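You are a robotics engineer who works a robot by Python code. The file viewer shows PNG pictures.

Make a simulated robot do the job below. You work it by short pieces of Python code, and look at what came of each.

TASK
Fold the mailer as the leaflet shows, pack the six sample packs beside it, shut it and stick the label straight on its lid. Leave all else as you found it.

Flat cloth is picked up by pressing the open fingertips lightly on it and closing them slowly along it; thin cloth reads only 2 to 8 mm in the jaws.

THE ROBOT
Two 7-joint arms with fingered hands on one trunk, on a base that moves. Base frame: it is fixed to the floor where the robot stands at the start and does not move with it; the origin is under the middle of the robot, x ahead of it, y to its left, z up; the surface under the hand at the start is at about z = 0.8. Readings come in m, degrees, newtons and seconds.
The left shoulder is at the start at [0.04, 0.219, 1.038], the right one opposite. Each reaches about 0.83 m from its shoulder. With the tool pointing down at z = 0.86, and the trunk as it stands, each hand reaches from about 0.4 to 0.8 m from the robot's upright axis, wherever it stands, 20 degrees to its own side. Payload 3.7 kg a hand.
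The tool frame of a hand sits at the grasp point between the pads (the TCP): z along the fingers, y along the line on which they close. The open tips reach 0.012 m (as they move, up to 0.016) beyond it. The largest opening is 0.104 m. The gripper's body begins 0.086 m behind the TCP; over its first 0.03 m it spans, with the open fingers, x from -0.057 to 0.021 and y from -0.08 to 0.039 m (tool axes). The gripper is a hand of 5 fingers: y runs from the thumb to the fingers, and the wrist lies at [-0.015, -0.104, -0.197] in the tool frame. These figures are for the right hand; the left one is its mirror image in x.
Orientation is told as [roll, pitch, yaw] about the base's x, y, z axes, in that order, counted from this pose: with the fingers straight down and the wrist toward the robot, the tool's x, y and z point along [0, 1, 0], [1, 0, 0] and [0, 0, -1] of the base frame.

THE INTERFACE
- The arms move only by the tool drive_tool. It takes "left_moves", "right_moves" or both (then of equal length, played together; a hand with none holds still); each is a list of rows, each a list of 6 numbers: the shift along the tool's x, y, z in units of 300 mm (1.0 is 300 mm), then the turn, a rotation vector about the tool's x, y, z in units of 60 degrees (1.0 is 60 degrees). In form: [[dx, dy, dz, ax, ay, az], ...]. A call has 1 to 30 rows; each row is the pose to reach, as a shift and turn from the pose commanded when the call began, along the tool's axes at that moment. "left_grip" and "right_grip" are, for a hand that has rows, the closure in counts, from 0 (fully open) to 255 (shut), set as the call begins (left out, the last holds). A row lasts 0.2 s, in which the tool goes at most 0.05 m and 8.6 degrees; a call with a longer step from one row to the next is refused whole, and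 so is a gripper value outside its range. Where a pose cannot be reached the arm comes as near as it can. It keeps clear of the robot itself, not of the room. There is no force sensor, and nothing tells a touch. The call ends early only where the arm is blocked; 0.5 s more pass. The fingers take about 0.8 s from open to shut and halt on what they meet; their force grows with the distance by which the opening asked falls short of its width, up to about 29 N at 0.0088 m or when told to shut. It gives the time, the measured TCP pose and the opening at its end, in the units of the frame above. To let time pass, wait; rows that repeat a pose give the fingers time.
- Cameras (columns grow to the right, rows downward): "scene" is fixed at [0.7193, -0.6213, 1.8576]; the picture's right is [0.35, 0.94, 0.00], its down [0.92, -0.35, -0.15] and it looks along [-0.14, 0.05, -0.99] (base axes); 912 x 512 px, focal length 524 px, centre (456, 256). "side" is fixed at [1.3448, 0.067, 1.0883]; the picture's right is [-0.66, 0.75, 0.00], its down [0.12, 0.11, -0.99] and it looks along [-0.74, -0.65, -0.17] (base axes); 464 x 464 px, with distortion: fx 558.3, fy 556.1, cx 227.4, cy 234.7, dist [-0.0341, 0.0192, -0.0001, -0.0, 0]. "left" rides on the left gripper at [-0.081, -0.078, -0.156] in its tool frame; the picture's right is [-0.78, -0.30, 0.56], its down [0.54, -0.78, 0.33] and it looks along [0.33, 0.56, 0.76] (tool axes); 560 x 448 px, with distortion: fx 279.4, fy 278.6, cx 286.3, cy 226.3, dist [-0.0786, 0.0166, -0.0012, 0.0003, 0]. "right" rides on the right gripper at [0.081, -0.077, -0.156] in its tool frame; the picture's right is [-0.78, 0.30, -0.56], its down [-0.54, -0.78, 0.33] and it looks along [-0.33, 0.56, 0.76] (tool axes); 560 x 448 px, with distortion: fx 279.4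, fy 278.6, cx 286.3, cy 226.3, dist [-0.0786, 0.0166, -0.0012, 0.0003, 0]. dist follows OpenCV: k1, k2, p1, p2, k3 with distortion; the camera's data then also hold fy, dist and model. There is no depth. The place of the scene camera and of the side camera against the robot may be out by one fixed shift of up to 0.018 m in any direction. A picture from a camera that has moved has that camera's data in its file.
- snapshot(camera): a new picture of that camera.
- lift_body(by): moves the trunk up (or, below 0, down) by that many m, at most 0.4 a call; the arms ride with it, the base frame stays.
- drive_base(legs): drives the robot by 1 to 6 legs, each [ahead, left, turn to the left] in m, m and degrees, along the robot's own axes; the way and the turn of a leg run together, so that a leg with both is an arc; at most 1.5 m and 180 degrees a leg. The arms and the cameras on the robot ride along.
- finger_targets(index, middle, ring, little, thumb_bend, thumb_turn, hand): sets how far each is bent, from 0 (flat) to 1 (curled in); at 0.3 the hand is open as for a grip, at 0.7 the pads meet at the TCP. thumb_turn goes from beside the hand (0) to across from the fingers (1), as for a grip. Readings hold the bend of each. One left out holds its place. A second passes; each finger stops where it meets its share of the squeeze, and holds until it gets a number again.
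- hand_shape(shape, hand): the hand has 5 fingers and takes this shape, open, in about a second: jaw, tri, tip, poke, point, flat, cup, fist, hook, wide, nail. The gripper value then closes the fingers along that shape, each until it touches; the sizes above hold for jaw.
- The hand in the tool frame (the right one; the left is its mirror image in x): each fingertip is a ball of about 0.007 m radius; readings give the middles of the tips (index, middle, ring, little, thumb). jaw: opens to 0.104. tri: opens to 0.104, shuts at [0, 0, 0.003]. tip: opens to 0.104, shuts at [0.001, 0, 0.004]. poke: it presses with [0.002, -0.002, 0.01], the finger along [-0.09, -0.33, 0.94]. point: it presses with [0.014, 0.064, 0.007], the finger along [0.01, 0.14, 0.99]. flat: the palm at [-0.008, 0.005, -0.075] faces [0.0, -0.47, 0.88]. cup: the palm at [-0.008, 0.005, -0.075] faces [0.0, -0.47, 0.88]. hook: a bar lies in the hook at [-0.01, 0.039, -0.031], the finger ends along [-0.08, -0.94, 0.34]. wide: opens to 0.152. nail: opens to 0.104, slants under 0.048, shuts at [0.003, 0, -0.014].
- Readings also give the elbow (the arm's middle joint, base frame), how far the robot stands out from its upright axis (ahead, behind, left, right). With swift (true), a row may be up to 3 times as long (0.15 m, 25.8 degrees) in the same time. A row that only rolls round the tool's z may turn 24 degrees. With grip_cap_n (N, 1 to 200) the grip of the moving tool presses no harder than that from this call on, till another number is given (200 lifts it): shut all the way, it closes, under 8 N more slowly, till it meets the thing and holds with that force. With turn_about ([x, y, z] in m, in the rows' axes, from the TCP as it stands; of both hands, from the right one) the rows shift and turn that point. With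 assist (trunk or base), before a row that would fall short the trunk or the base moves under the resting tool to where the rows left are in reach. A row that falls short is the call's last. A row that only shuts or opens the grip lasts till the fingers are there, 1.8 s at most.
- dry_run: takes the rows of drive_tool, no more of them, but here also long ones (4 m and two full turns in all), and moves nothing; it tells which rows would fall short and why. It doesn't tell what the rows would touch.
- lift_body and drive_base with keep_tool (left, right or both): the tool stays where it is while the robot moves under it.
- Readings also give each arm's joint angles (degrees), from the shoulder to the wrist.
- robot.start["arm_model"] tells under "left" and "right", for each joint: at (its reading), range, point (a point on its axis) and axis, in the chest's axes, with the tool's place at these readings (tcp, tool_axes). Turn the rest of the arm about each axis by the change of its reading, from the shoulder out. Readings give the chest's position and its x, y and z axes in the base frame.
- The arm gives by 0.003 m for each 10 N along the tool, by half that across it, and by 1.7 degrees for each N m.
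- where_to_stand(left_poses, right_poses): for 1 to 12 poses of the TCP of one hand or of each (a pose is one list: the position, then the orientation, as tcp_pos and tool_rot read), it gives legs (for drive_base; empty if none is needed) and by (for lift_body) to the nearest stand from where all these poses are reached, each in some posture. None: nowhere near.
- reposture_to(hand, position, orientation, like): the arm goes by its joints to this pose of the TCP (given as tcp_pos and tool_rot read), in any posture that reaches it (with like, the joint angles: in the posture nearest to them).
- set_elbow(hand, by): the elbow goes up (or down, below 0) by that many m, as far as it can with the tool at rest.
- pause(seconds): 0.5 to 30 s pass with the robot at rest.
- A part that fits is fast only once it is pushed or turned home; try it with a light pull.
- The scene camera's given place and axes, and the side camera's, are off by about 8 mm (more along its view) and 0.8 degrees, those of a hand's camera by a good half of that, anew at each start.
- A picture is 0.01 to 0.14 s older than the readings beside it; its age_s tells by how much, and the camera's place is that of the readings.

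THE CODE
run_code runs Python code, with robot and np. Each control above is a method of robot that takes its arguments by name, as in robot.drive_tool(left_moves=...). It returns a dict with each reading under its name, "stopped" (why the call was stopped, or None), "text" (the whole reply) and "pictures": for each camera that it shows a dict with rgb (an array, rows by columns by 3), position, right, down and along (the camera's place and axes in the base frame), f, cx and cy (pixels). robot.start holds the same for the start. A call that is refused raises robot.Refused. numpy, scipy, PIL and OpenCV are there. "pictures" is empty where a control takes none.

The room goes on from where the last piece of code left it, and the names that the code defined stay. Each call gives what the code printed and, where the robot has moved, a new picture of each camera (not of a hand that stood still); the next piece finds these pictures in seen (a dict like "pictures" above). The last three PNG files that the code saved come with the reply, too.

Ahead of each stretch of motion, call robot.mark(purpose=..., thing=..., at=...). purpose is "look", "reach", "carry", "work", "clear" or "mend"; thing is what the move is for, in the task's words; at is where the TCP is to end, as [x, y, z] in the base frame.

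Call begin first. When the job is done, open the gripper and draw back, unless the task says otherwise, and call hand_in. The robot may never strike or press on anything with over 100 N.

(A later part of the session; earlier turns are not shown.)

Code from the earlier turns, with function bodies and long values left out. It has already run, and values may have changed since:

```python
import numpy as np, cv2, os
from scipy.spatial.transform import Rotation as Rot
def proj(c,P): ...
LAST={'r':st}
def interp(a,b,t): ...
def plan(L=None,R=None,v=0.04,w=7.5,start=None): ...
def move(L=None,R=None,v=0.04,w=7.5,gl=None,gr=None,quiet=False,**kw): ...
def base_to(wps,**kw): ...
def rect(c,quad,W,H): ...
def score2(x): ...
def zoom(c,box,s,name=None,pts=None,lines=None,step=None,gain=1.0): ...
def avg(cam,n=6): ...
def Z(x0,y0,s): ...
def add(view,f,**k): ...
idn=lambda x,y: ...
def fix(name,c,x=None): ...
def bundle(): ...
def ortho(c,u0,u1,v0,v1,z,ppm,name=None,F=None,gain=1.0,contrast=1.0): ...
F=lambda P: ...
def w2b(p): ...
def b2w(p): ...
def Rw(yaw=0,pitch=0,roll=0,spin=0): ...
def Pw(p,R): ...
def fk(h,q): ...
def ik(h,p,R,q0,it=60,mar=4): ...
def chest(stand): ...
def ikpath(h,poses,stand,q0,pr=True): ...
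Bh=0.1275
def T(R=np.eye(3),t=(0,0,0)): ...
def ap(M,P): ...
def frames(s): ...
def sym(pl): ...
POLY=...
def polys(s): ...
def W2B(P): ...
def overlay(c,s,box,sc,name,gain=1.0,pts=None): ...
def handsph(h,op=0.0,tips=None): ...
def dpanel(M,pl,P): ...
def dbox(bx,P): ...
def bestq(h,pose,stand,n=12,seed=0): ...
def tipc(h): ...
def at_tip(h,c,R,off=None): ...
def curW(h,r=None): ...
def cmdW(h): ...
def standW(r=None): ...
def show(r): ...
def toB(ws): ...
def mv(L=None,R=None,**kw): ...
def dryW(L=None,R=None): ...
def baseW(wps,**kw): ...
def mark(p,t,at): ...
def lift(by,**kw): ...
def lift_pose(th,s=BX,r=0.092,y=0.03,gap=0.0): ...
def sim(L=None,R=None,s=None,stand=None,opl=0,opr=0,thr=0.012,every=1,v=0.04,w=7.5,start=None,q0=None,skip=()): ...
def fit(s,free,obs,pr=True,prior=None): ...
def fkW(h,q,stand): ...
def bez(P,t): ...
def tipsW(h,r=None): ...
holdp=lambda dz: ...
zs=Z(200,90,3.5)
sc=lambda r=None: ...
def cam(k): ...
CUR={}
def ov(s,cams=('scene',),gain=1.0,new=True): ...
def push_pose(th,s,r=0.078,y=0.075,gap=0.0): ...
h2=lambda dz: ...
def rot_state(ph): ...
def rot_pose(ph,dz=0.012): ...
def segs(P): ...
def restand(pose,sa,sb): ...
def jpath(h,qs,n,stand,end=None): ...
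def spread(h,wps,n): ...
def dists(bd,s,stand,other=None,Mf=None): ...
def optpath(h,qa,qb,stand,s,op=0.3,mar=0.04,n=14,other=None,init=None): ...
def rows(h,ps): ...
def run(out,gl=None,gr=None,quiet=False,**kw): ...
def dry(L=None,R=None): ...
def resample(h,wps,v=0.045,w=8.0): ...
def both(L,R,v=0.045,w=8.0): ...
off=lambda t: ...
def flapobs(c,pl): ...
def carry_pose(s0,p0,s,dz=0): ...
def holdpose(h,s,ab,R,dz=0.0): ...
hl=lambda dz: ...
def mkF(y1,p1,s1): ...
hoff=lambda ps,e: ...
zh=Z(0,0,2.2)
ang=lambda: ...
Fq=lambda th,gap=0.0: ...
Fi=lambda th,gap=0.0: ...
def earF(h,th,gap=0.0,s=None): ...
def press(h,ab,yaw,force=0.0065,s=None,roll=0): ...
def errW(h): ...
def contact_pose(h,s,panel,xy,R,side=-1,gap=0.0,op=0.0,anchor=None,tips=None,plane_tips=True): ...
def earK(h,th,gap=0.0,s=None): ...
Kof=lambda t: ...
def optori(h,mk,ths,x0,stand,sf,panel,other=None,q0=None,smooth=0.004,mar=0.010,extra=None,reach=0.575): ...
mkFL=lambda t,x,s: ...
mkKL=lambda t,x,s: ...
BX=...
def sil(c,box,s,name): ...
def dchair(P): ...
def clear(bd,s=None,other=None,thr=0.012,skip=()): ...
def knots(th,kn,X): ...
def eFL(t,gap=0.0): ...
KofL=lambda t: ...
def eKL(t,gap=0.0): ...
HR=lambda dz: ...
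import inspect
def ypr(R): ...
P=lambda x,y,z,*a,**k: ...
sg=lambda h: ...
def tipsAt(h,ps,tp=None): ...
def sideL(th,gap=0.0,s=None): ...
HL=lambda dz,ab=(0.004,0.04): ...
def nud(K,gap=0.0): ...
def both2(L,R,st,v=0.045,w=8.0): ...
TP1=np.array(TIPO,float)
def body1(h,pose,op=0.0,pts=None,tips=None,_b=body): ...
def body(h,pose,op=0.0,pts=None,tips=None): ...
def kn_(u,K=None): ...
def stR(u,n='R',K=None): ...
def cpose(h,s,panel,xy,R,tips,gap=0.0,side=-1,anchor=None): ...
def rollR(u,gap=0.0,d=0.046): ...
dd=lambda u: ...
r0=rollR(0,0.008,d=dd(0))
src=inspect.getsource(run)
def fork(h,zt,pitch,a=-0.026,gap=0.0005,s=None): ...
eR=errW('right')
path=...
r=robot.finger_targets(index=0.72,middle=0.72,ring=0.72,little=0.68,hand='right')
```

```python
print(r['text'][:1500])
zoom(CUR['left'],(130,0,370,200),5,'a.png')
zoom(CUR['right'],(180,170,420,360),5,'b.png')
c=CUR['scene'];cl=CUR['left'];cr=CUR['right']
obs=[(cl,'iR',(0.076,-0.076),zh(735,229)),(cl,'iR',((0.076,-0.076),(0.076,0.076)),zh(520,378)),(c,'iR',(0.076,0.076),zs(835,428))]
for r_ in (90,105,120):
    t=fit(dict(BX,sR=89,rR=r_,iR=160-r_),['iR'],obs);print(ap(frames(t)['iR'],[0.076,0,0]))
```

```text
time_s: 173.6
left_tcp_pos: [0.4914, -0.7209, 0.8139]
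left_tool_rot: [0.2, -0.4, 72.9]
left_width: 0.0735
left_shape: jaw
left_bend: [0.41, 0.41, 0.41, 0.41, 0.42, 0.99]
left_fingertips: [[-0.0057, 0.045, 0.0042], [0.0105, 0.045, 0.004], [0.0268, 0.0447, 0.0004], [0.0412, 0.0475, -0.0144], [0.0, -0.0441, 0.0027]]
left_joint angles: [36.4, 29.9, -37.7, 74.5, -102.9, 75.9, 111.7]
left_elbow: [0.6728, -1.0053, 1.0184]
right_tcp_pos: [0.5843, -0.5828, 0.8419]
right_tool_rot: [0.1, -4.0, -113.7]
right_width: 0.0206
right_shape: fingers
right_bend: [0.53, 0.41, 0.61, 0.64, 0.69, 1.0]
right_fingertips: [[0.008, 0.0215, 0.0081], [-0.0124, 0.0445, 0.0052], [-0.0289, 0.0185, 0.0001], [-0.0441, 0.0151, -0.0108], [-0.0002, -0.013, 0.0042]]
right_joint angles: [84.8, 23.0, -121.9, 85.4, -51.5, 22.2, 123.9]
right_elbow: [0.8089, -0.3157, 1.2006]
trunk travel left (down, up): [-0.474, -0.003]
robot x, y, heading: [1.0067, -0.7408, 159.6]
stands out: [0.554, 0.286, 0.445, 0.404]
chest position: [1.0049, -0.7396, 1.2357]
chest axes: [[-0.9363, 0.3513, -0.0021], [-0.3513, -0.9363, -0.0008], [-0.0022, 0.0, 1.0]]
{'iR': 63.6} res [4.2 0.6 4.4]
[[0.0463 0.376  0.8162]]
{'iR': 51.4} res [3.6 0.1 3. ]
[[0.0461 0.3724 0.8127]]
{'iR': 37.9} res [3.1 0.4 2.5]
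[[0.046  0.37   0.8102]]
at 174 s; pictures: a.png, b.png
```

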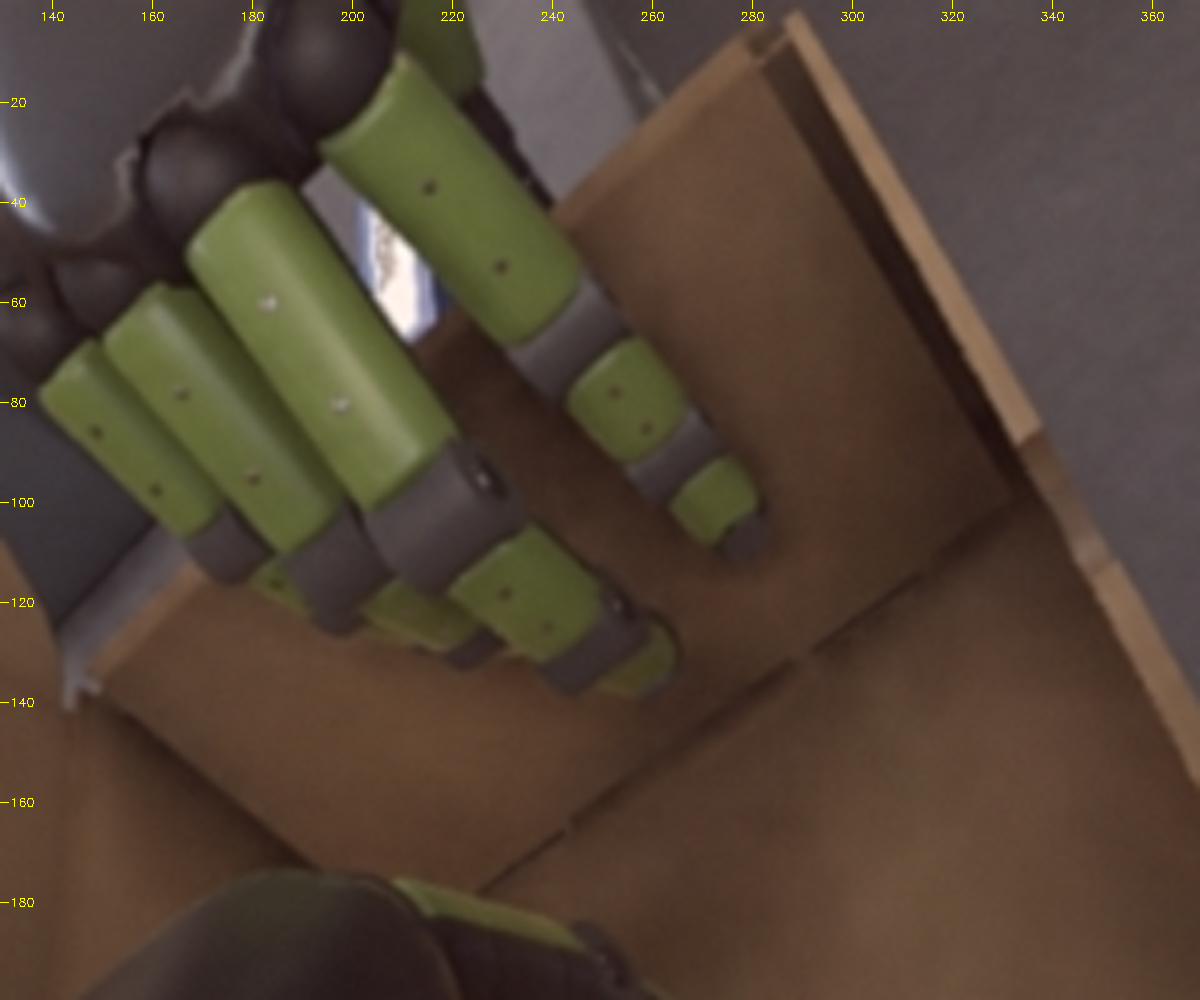

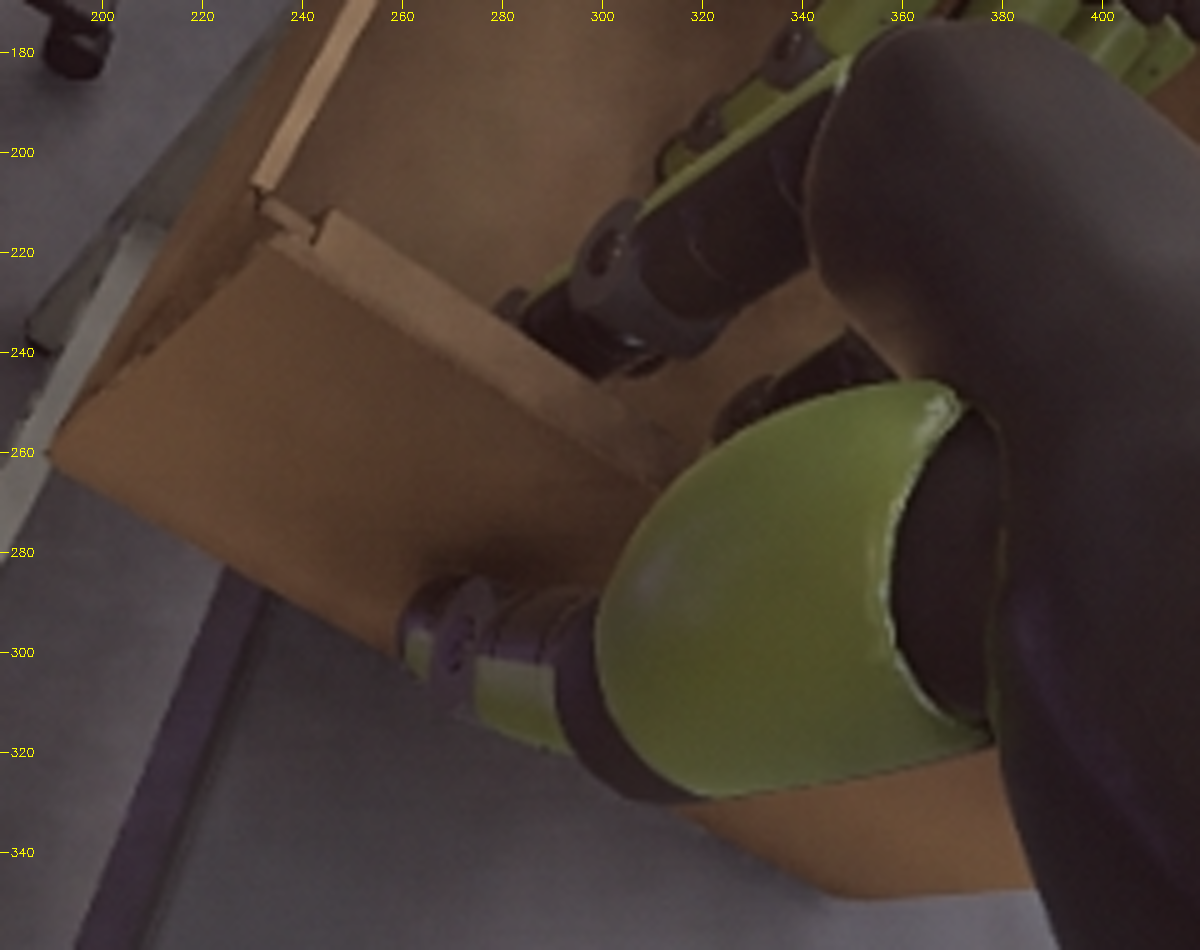

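```python
from PIL import Image, ImageDraw
def zov(c,box,s,name,states,panels,gain=1.0,cols=((0,255,255),(255,255,0),(255,0,255))):
    im=Image.fromarray(np.clip(c['rgb'].astype(float)*gain,0,255).astype(np.uint8)).crop(box);im=im.resize((int(im.width*s),int(im.height*s)),Image.BICUBIC);d=ImageDraw.Draw(im)
    for st_,col in zip(states,cols):
        M=frames(st_)
        for k in panels:
            pl=np.array(POLY[k]);pts=np.vstack([np.linspace(a,b,6) for a,b in zip(pl,np.roll(pl,-1,0))])
            q=(proj(c,W2B(ap(M[k],np.c_[pts,np.zeros(len(pts))])))+0.5-np.array(box[:2]))*s;d.line([tuple(x) for x in q],fill=col,width=1)
    for x in range(box[0]//10*10+10,box[2],10): d.text(((x+0.5-box[0])*s,0),str(x),fill=(255,255,0))
    for y in range(box[1]//10*10+10,box[3],10): d.text((0,(y+0.5-box[1])*s),str(y),fill=(255,255,0))
    im.save(name)
S1=dict(BX,sR=87,rR=93,iR=68,F=87,eFR=90);S2=dict(BX,sR=87,rR=122,iR=38,F=87,eFR=90)
zov(cr,(205,180,305,270),11,'a.png',[S1,S2],['sR','rR','iR','F'],1.6)
zov(cl,(230,0,350,140),8,'b.png',[S1,S2],['sR','rR','iR','F'],1.6)
zov(cl,(130,110,310,200),7,'c.png',[],[],2.0)
```

```text
at 174 s; pictures: a.png, b.png, c.png
```

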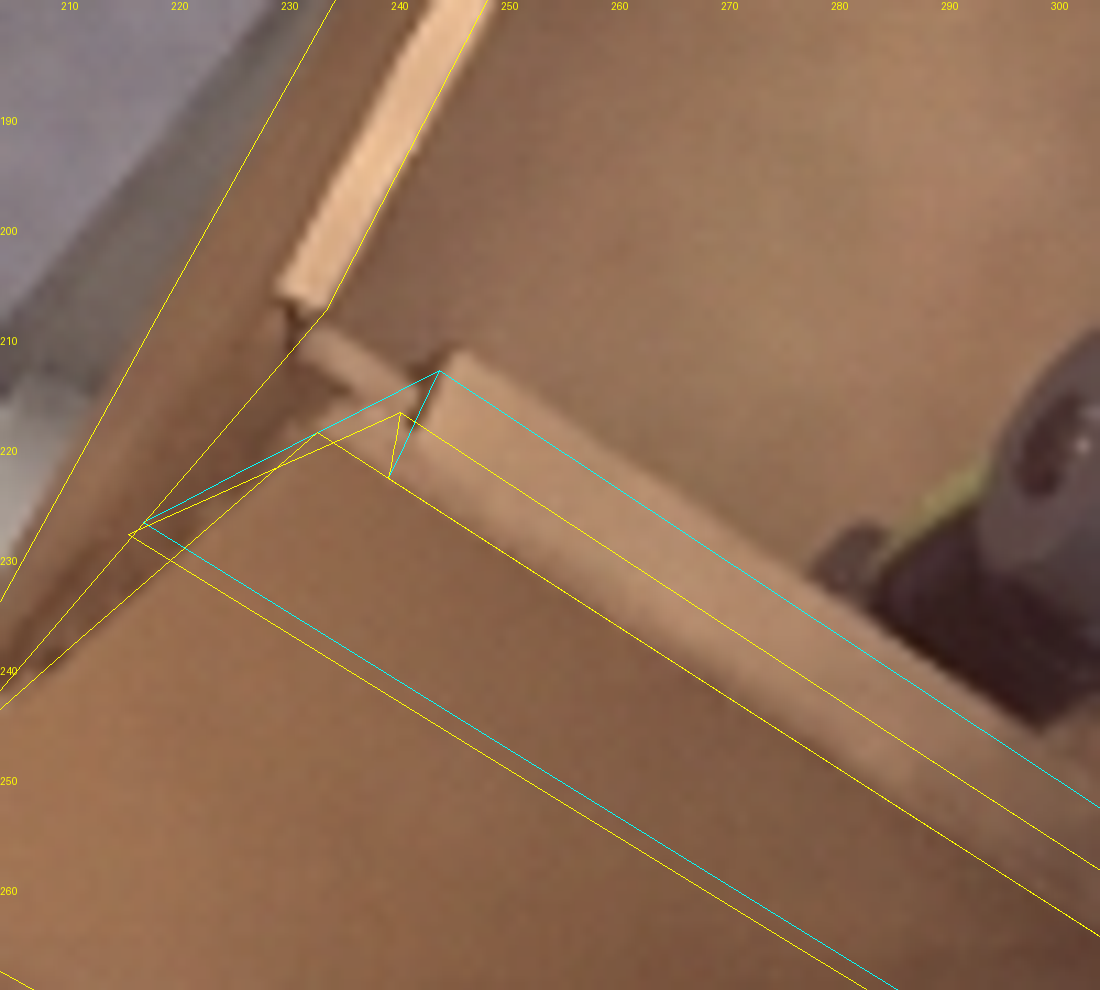

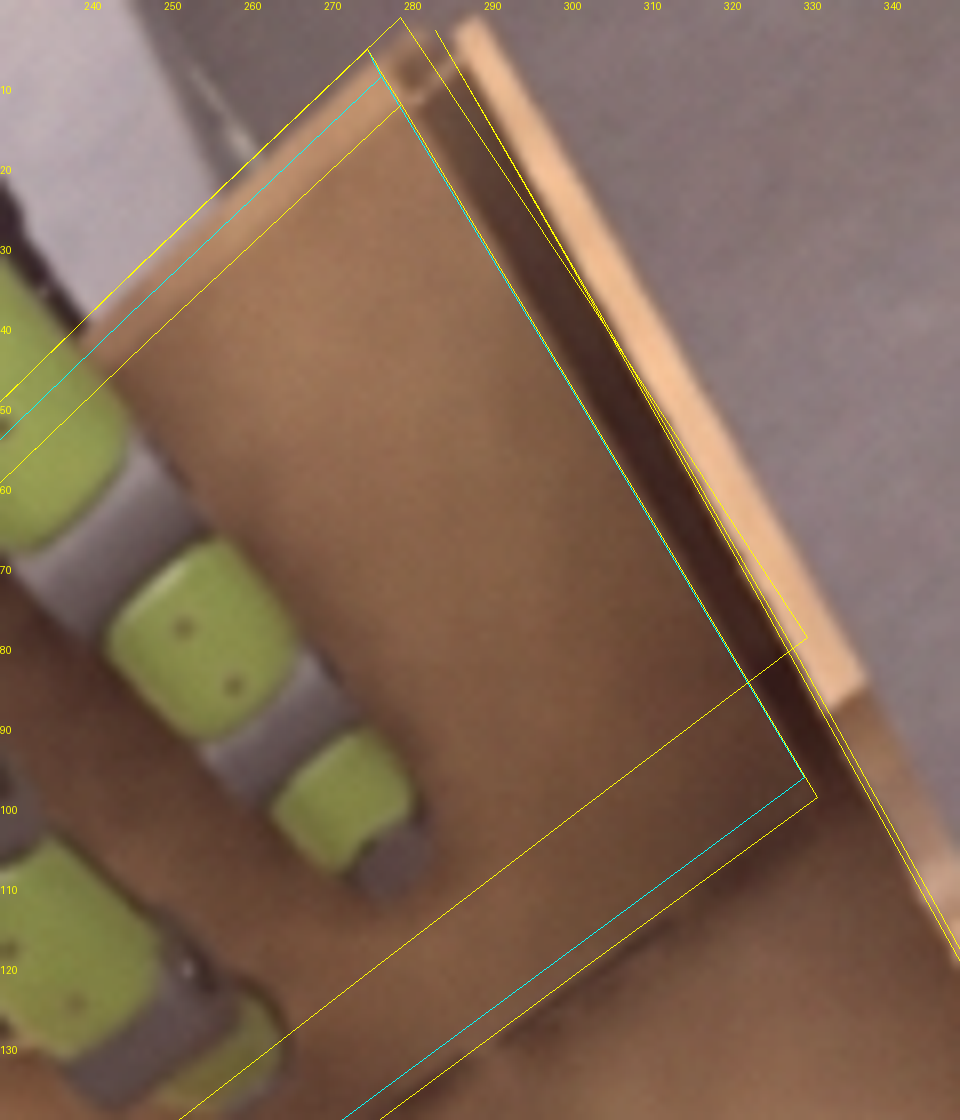

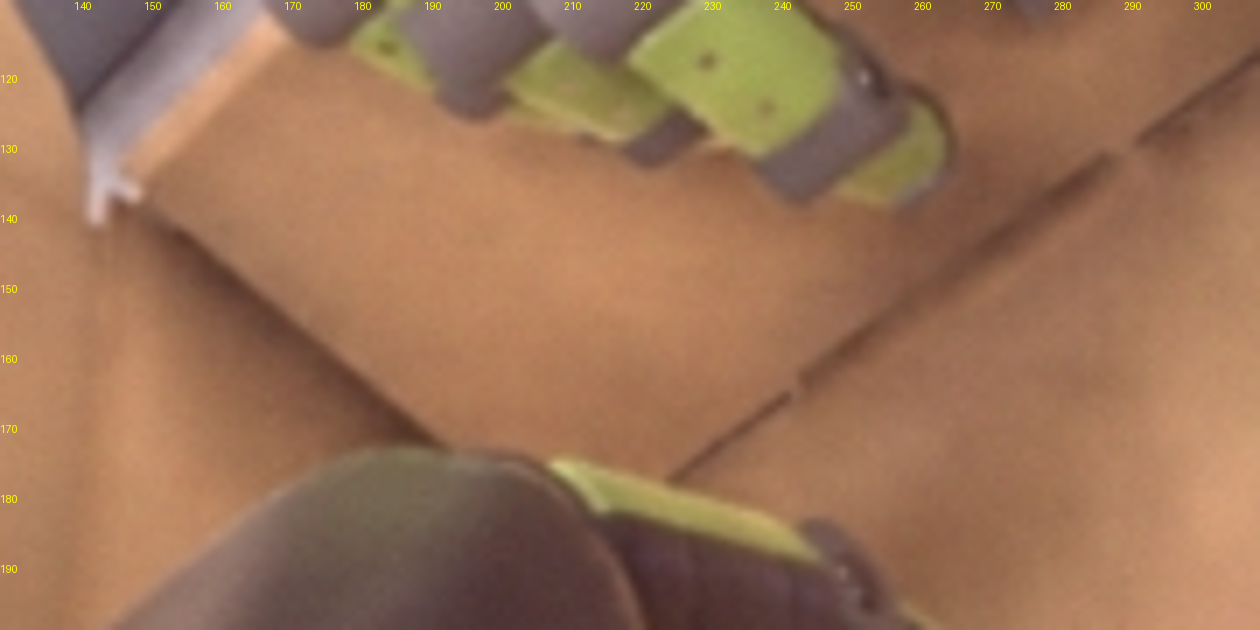

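```python
mark('work','mailer: right inner wall, tabs into slots',curW('right')[0])
mv(None,[cmdW('right')],gr=255)
print(tipsW('right'))
BX.update(F=87)
ov(dict(BX,sR=90,rR=90,iR=90),['scene','right','left'])
```

```text
t 174.3 stopped None stand [-0.431  0.338  0.2    1.235]
  l [0.0584 0.5013 0.8149] err mm [ 4.  -1.5  5.1] deg 0.3 w 0.0737 q [  36   30  -38   74 -103   76  112] elb [-0.21  0.7   1.02] bend [0.41, 0.41, 0.41, 0.41, 0.42, 0.99]
  r [0.0182 0.3417 0.8432] err mm [0.  5.4 1. ] deg 0.1 w 0.0135 q [  85   23 -122   86  -52   22  124] elb [-0.09  0.01  1.2 ] bend [0.56, 0.47, 0.62, 0.66, 0.69, 1.0]
[[0.0116 0.3609 0.837 ]
 [0.0307 0.3781 0.8425]
 [0.0456 0.3589 0.8442]
 [0.0613 0.3524 0.8554]
 [0.0162 0.3273 0.8375]]
at 174 s; pictures: scene, right, side, a.png, b.png, c.png
```

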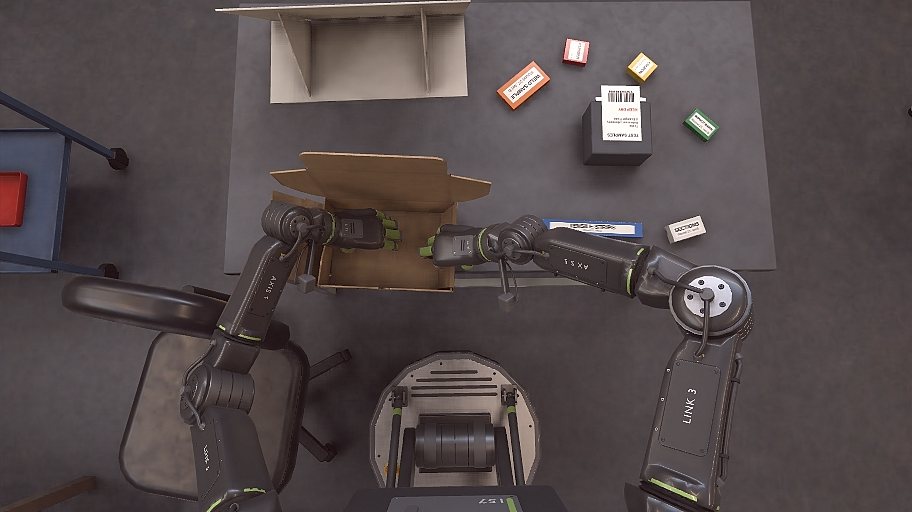

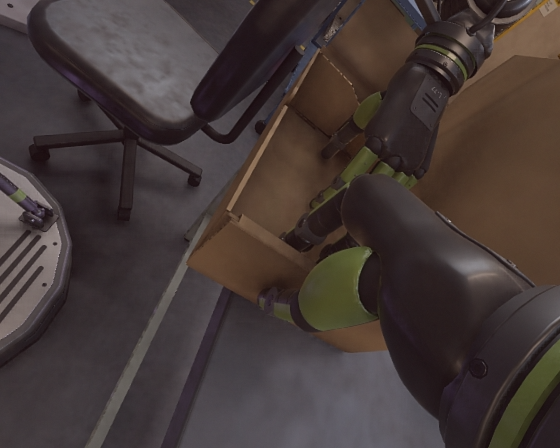

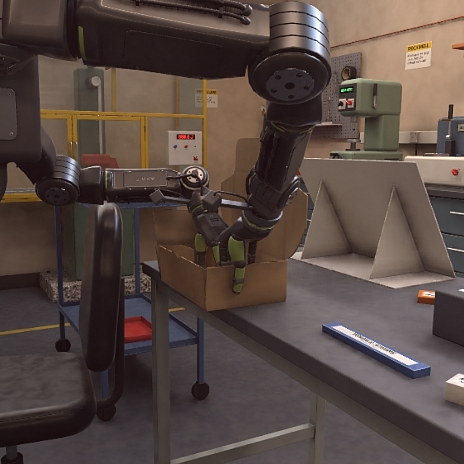

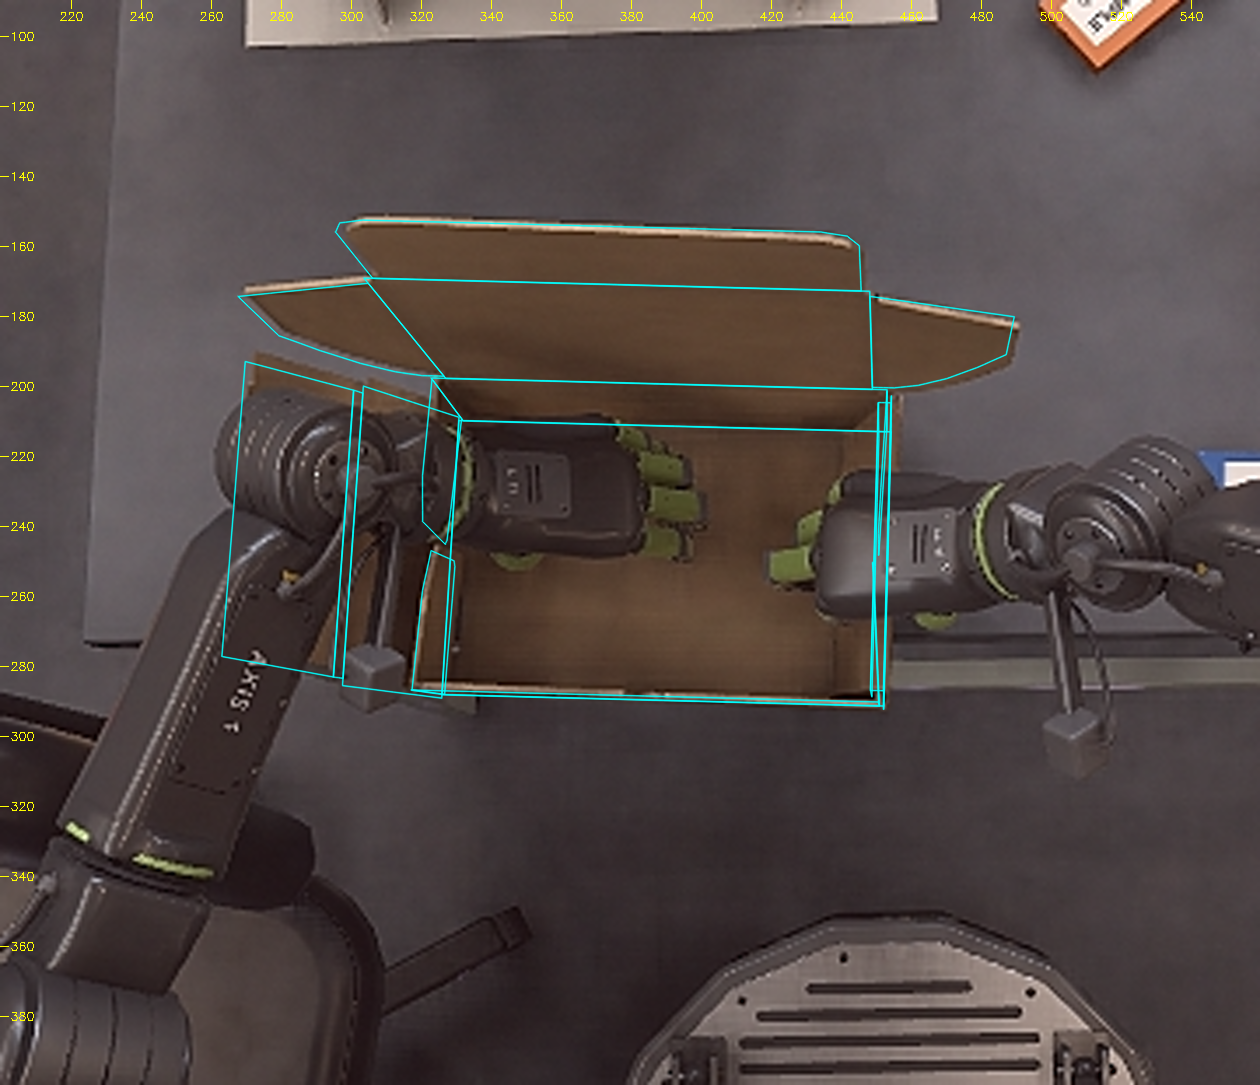

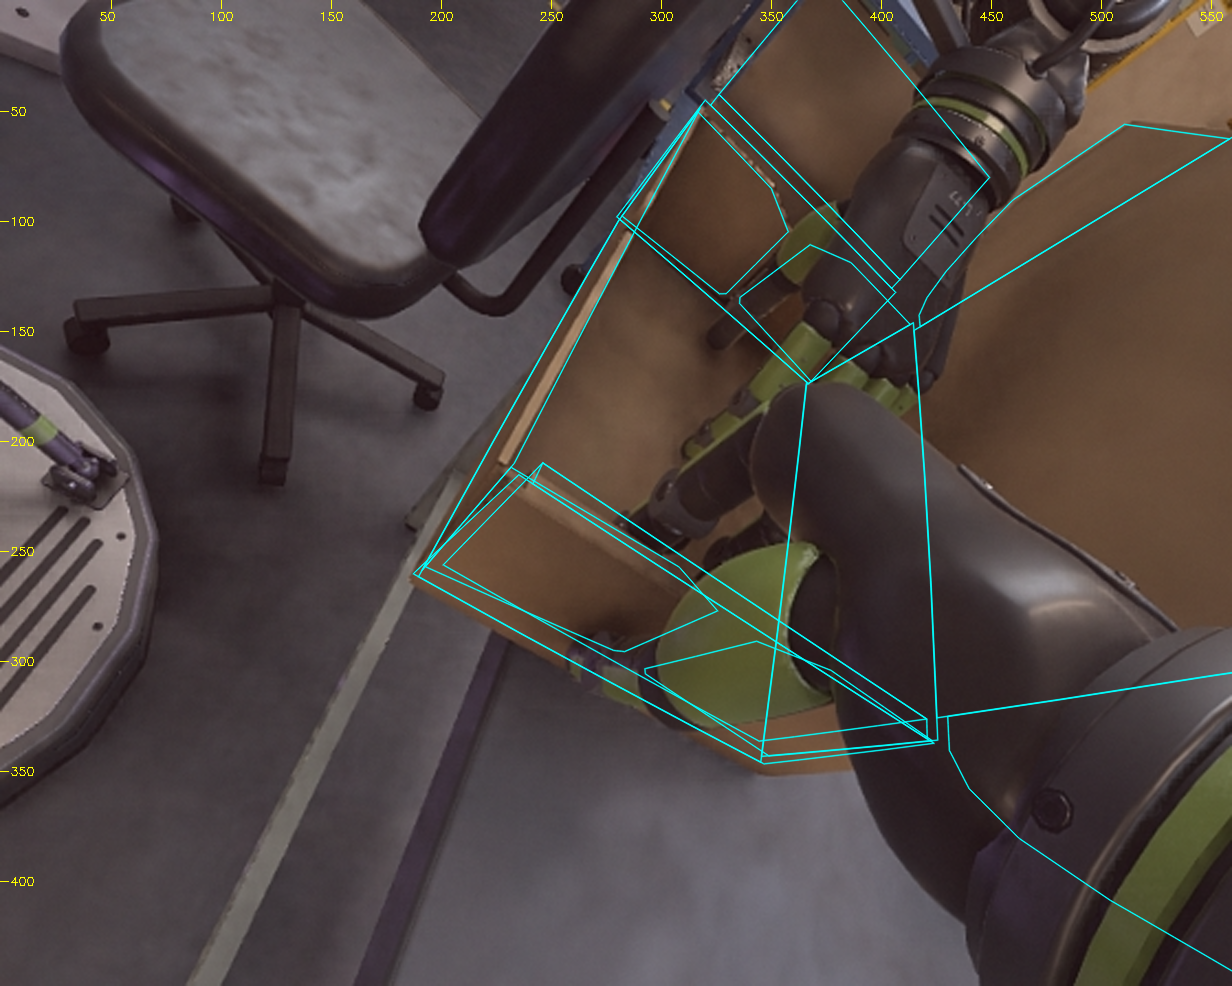

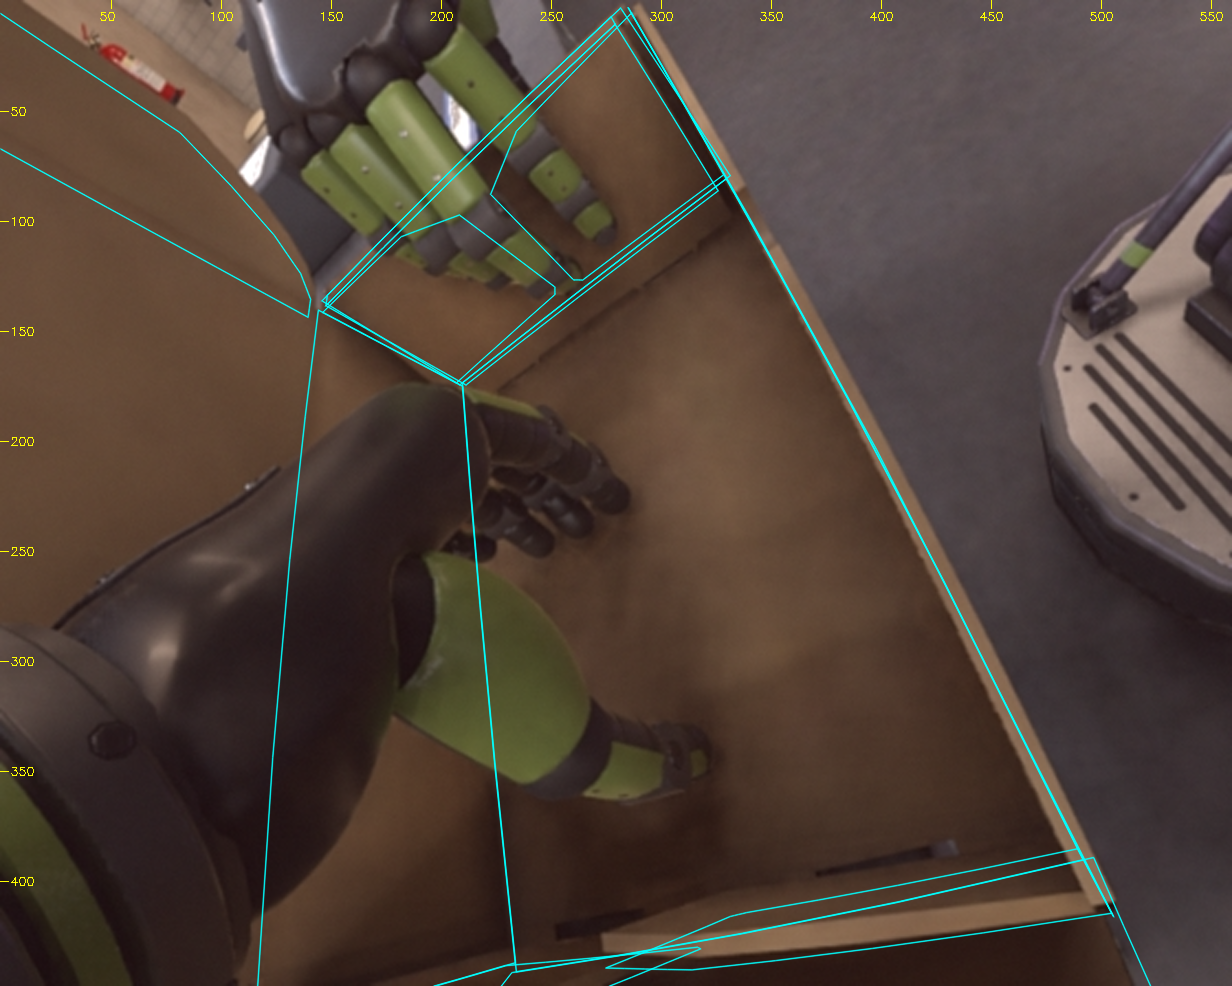

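```python
r=robot.snapshot(camera='left');print(r['text'][:900])
for k in('scene','left','right','side'): CUR[k]=cam(k)
zoom(CUR['left'],(130,60,370,200),5,'a.png',gain=1.8)
zoom(CUR['scene'],(410,190,470,300),9,'b.png',gain=1.8,step=10)
zoom(CUR['side'],(190,230,300,320),10,'c.png',gain=1.6,step=10)
```

```text
taken
at 174 s; pictures: a.png, b.png, c.png
```

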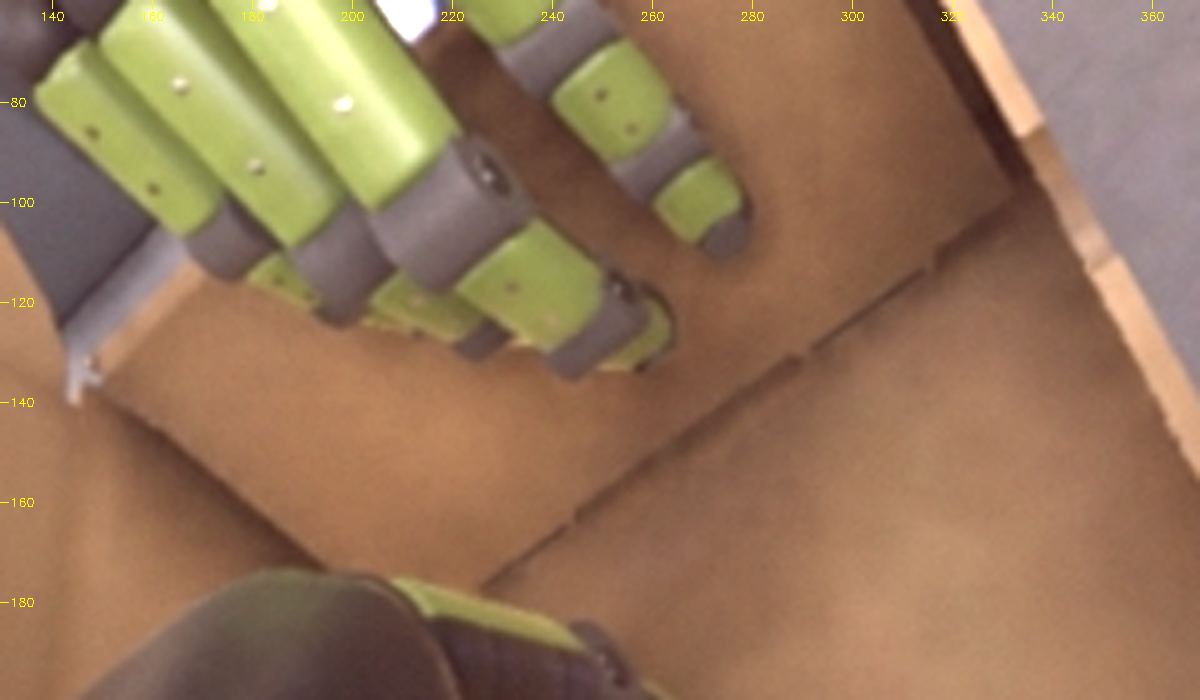

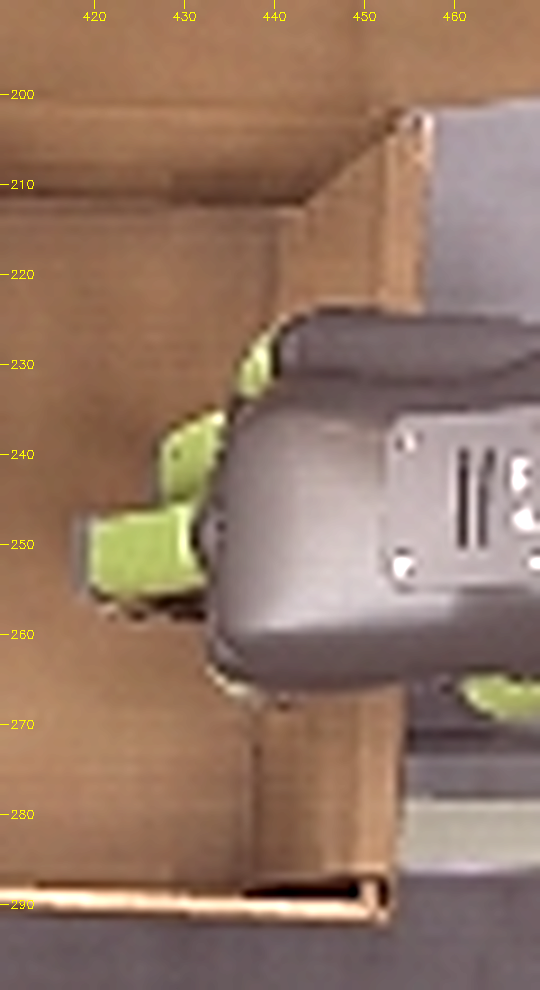

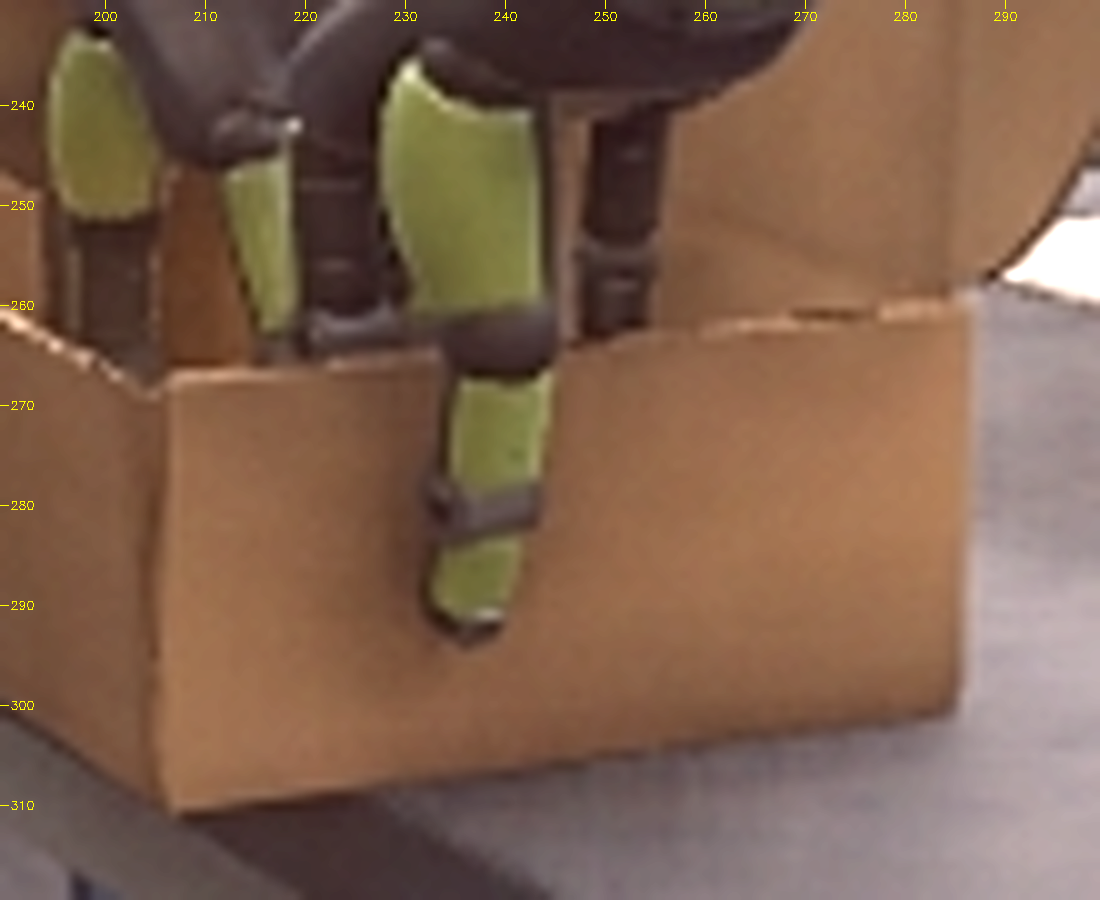

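```python
def rot_about(ps,c,axis,deg,shift=(0,0,0)):
    Q=Rot.from_rotvec(np.radians(deg)*np.array(axis,float)).as_matrix();c=np.array(c);return (c+Q@(ps[0]-c)+np.array(shift),Q@ps[1])
cR=cmdW('right');th=tipsW('right')[4]
ax=frames(BX)['base'][:3,0]
path=[rot_about(cR,th,ax,9*k/3,(0,0,0.002*k/3)) for k in(1,2,3)]
print(ypr(path[-1][1]),path[-1][0])
mark('work','mailer: right inner wall, tabs into slots',path[-1][0])
mv(None,path+[path[-1]]*2,v=0.01,w=4)
print(tipsW('right'))
for k in('scene','left','right','side'): CUR[k]=cam(k)
zoom(CUR['left'],(130,0,370,200),5,'a.png',gain=1.8)
zoom(CUR['scene'],(410,190,470,300),9,'b.png',gain=1.8,step=10)
zoom(CUR['right'],(180,170,420,360),5,'c.png',gain=1.6)
```

```text
[87. 13.  0.] [0.0181 0.3354 0.8456]
t 175.8 stopped None stand [-0.431  0.338  0.2    1.235]
  l [0.0578 0.5024 0.8148] err mm [ 3.4 -0.4  5. ] deg 0.3 w 0.076 q [  36   30  -38   74 -103   76  112] elb [-0.21  0.71  1.02] bend [0.44, 0.42, 0.41, 0.41, 0.4, 0.99]
  r [0.0192 0.3406 0.8451] err mm [ 1.1  5.2 -0.5] deg 0.6 w 0.0025 q [  75   30 -110   85  -47   25  111] elb [-0.12 -0.02  1.16] bend [0.58, 0.62, 0.62, 0.66, 0.68, 1.0]
[[0.0128 0.3566 0.8411]
 [0.0311 0.3559 0.8437]
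 [0.0465 0.3576 0.8488]
 [0.0636 0.3493 0.8591]
 [0.0187 0.325  0.8364]]
at 176 s; pictures: scene, right, side, a.png, b.png, c.png
```

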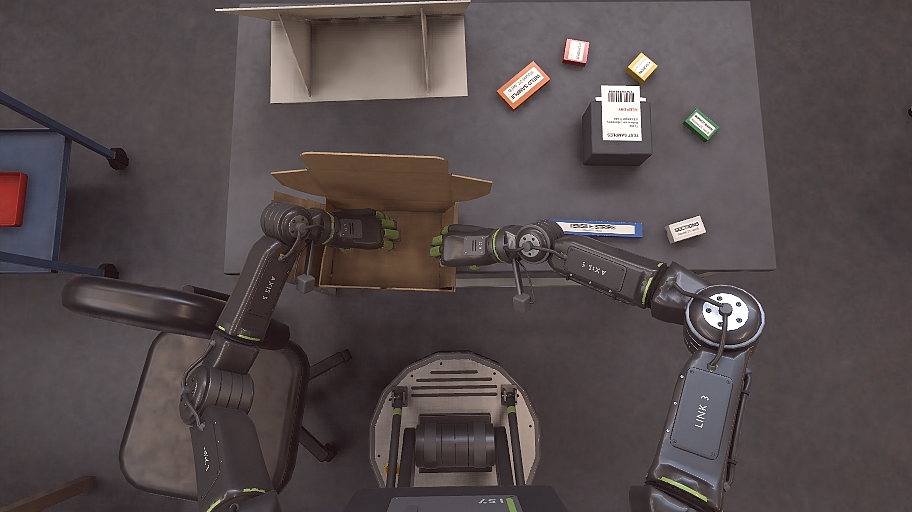

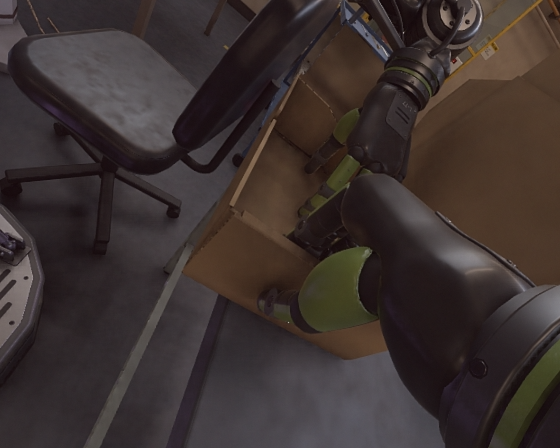

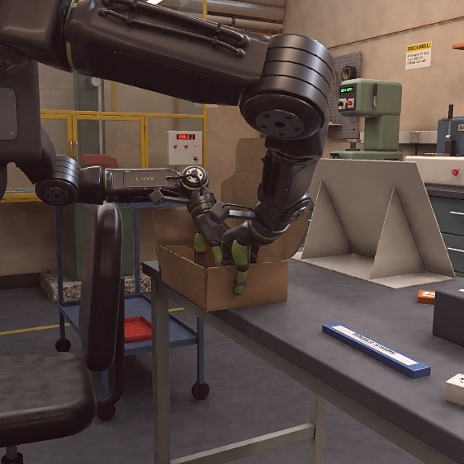

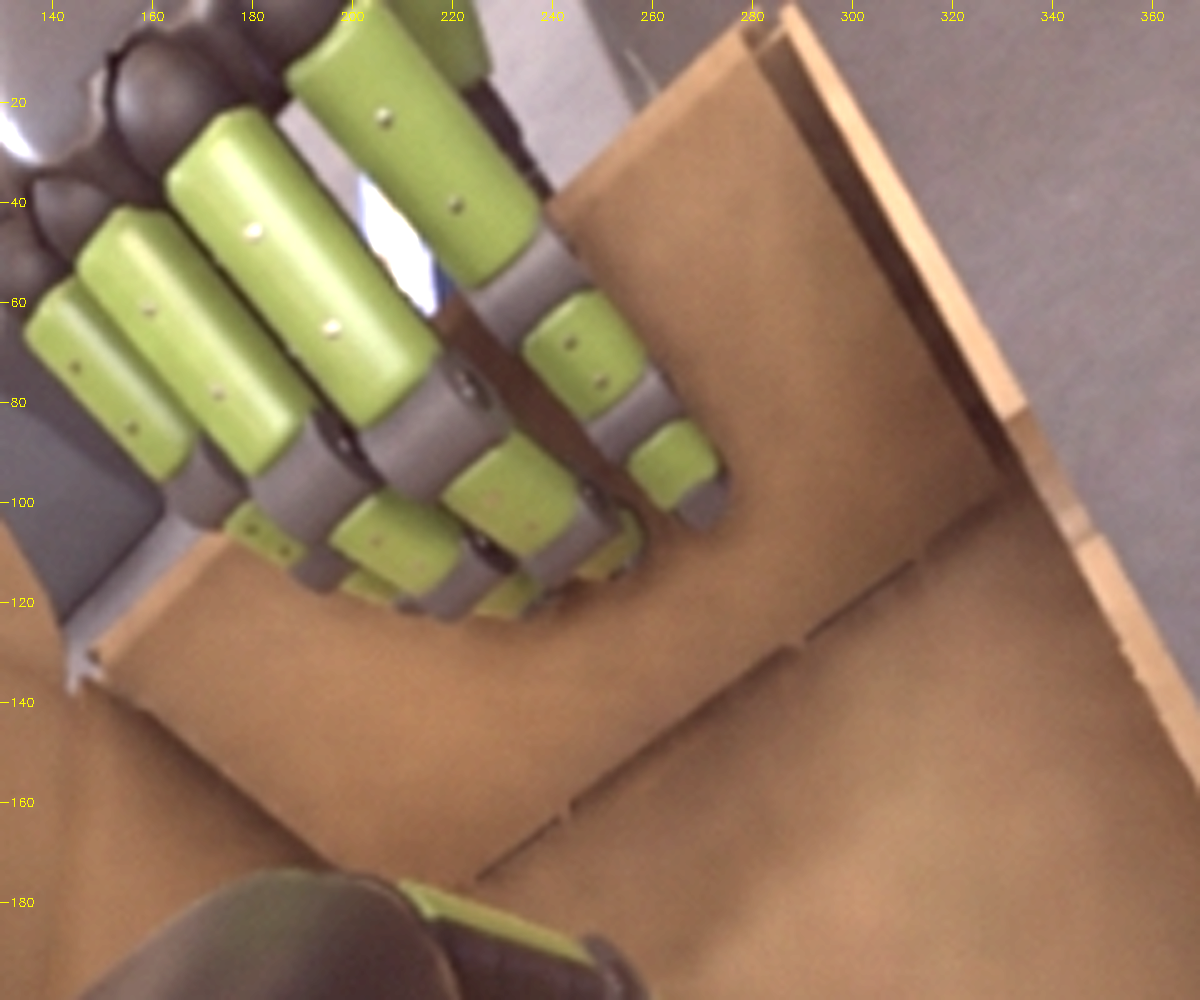

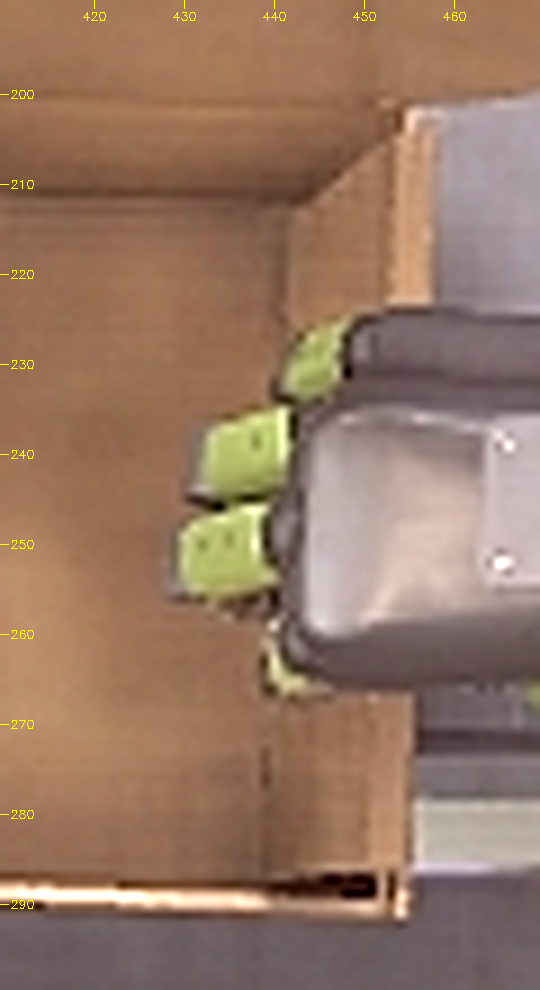

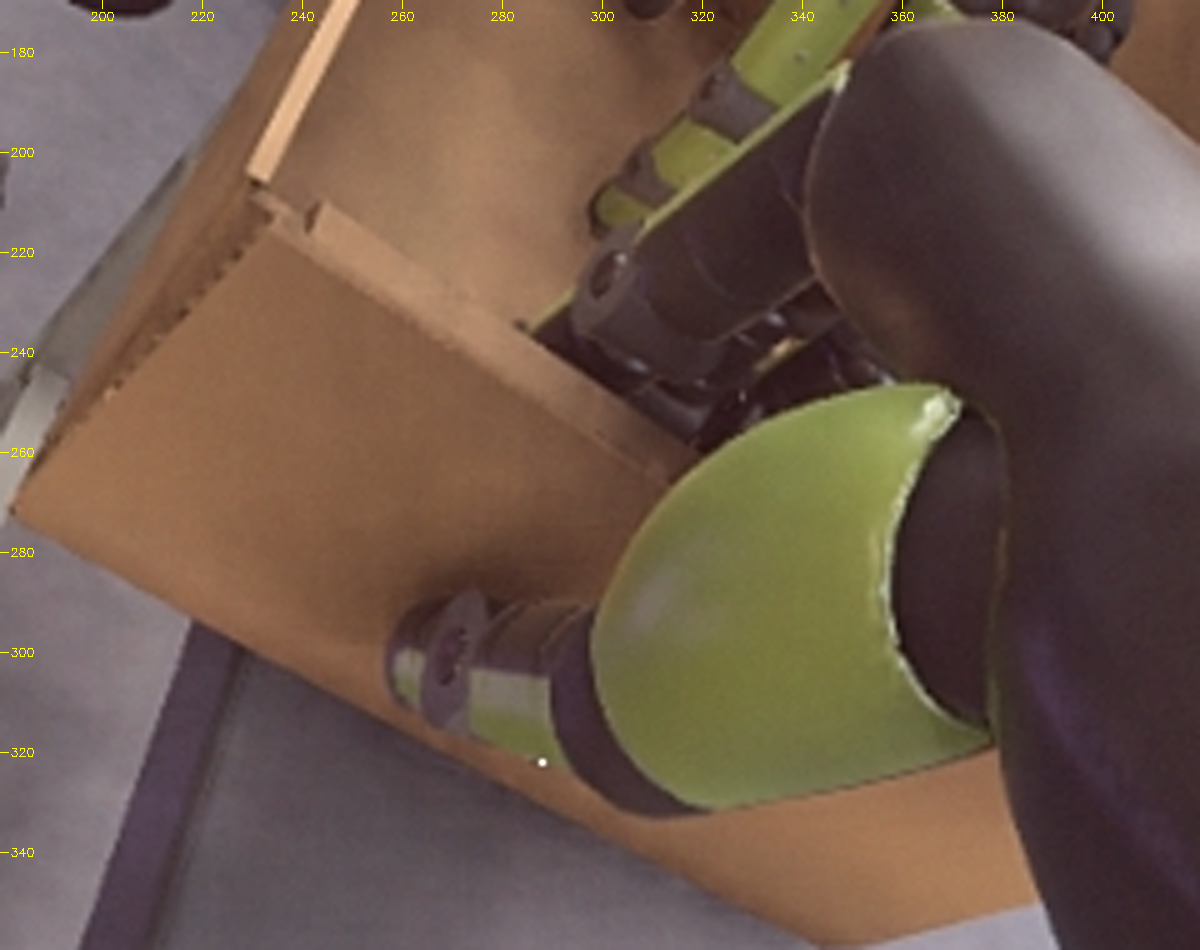

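```python
mark('mend','mailer: right inner wall, grip lower',cmdW('right')[0]+[0,0,-0.025])
r=robot.finger_targets(index=0.45,middle=0.45,ring=0.45,little=0.45,hand='right');show(r)
print(tipsW('right'))
for k in('scene','left','right','side'): CUR[k]=cam(k)
zoom(CUR['left'],(130,0,370,200),5,'a.png',gain=1.8)
zov(CUR['scene'],(290,170,490,310),6,'b.png',[dict(BX,sR=88,rR=92,iR=60)],['base','sR','iR','F','K'],1.6)
zoom(CUR['right'],(180,170,330,290),8,'c.png',gain=1.6)
```

```text
t 177.1 stopped None stand [-0.43   0.337  0.2    1.234]
  l [0.0573 0.5015 0.8141] err mm [ 2.9 -1.4  4.3] deg 0.3 w 0.0717 q [  36   30  -38   74 -103   76  112] elb [-0.21  0.7   1.02] bend [0.42, 0.43, 0.41, 0.41, 0.42, 0.99]
  r [0.0188 0.3368 0.8439] err mm [ 0.7  1.4 -1.7] deg 0.3 w 0.045 q [  75   30 -110   85  -47   25  110] elb [-0.12 -0.02  1.16] bend [0.42, 0.45, 0.45, 0.48, 0.68, 1.0]
[[0.0189 0.3792 0.8488]
 [0.0324 0.3766 0.8497]
 [0.048  0.3737 0.8516]
 [0.0624 0.3693 0.864 ]
 [0.0182 0.3212 0.8352]]
at 177 s; pictures: scene, right, left, side, a.png, b.png, c.png
```

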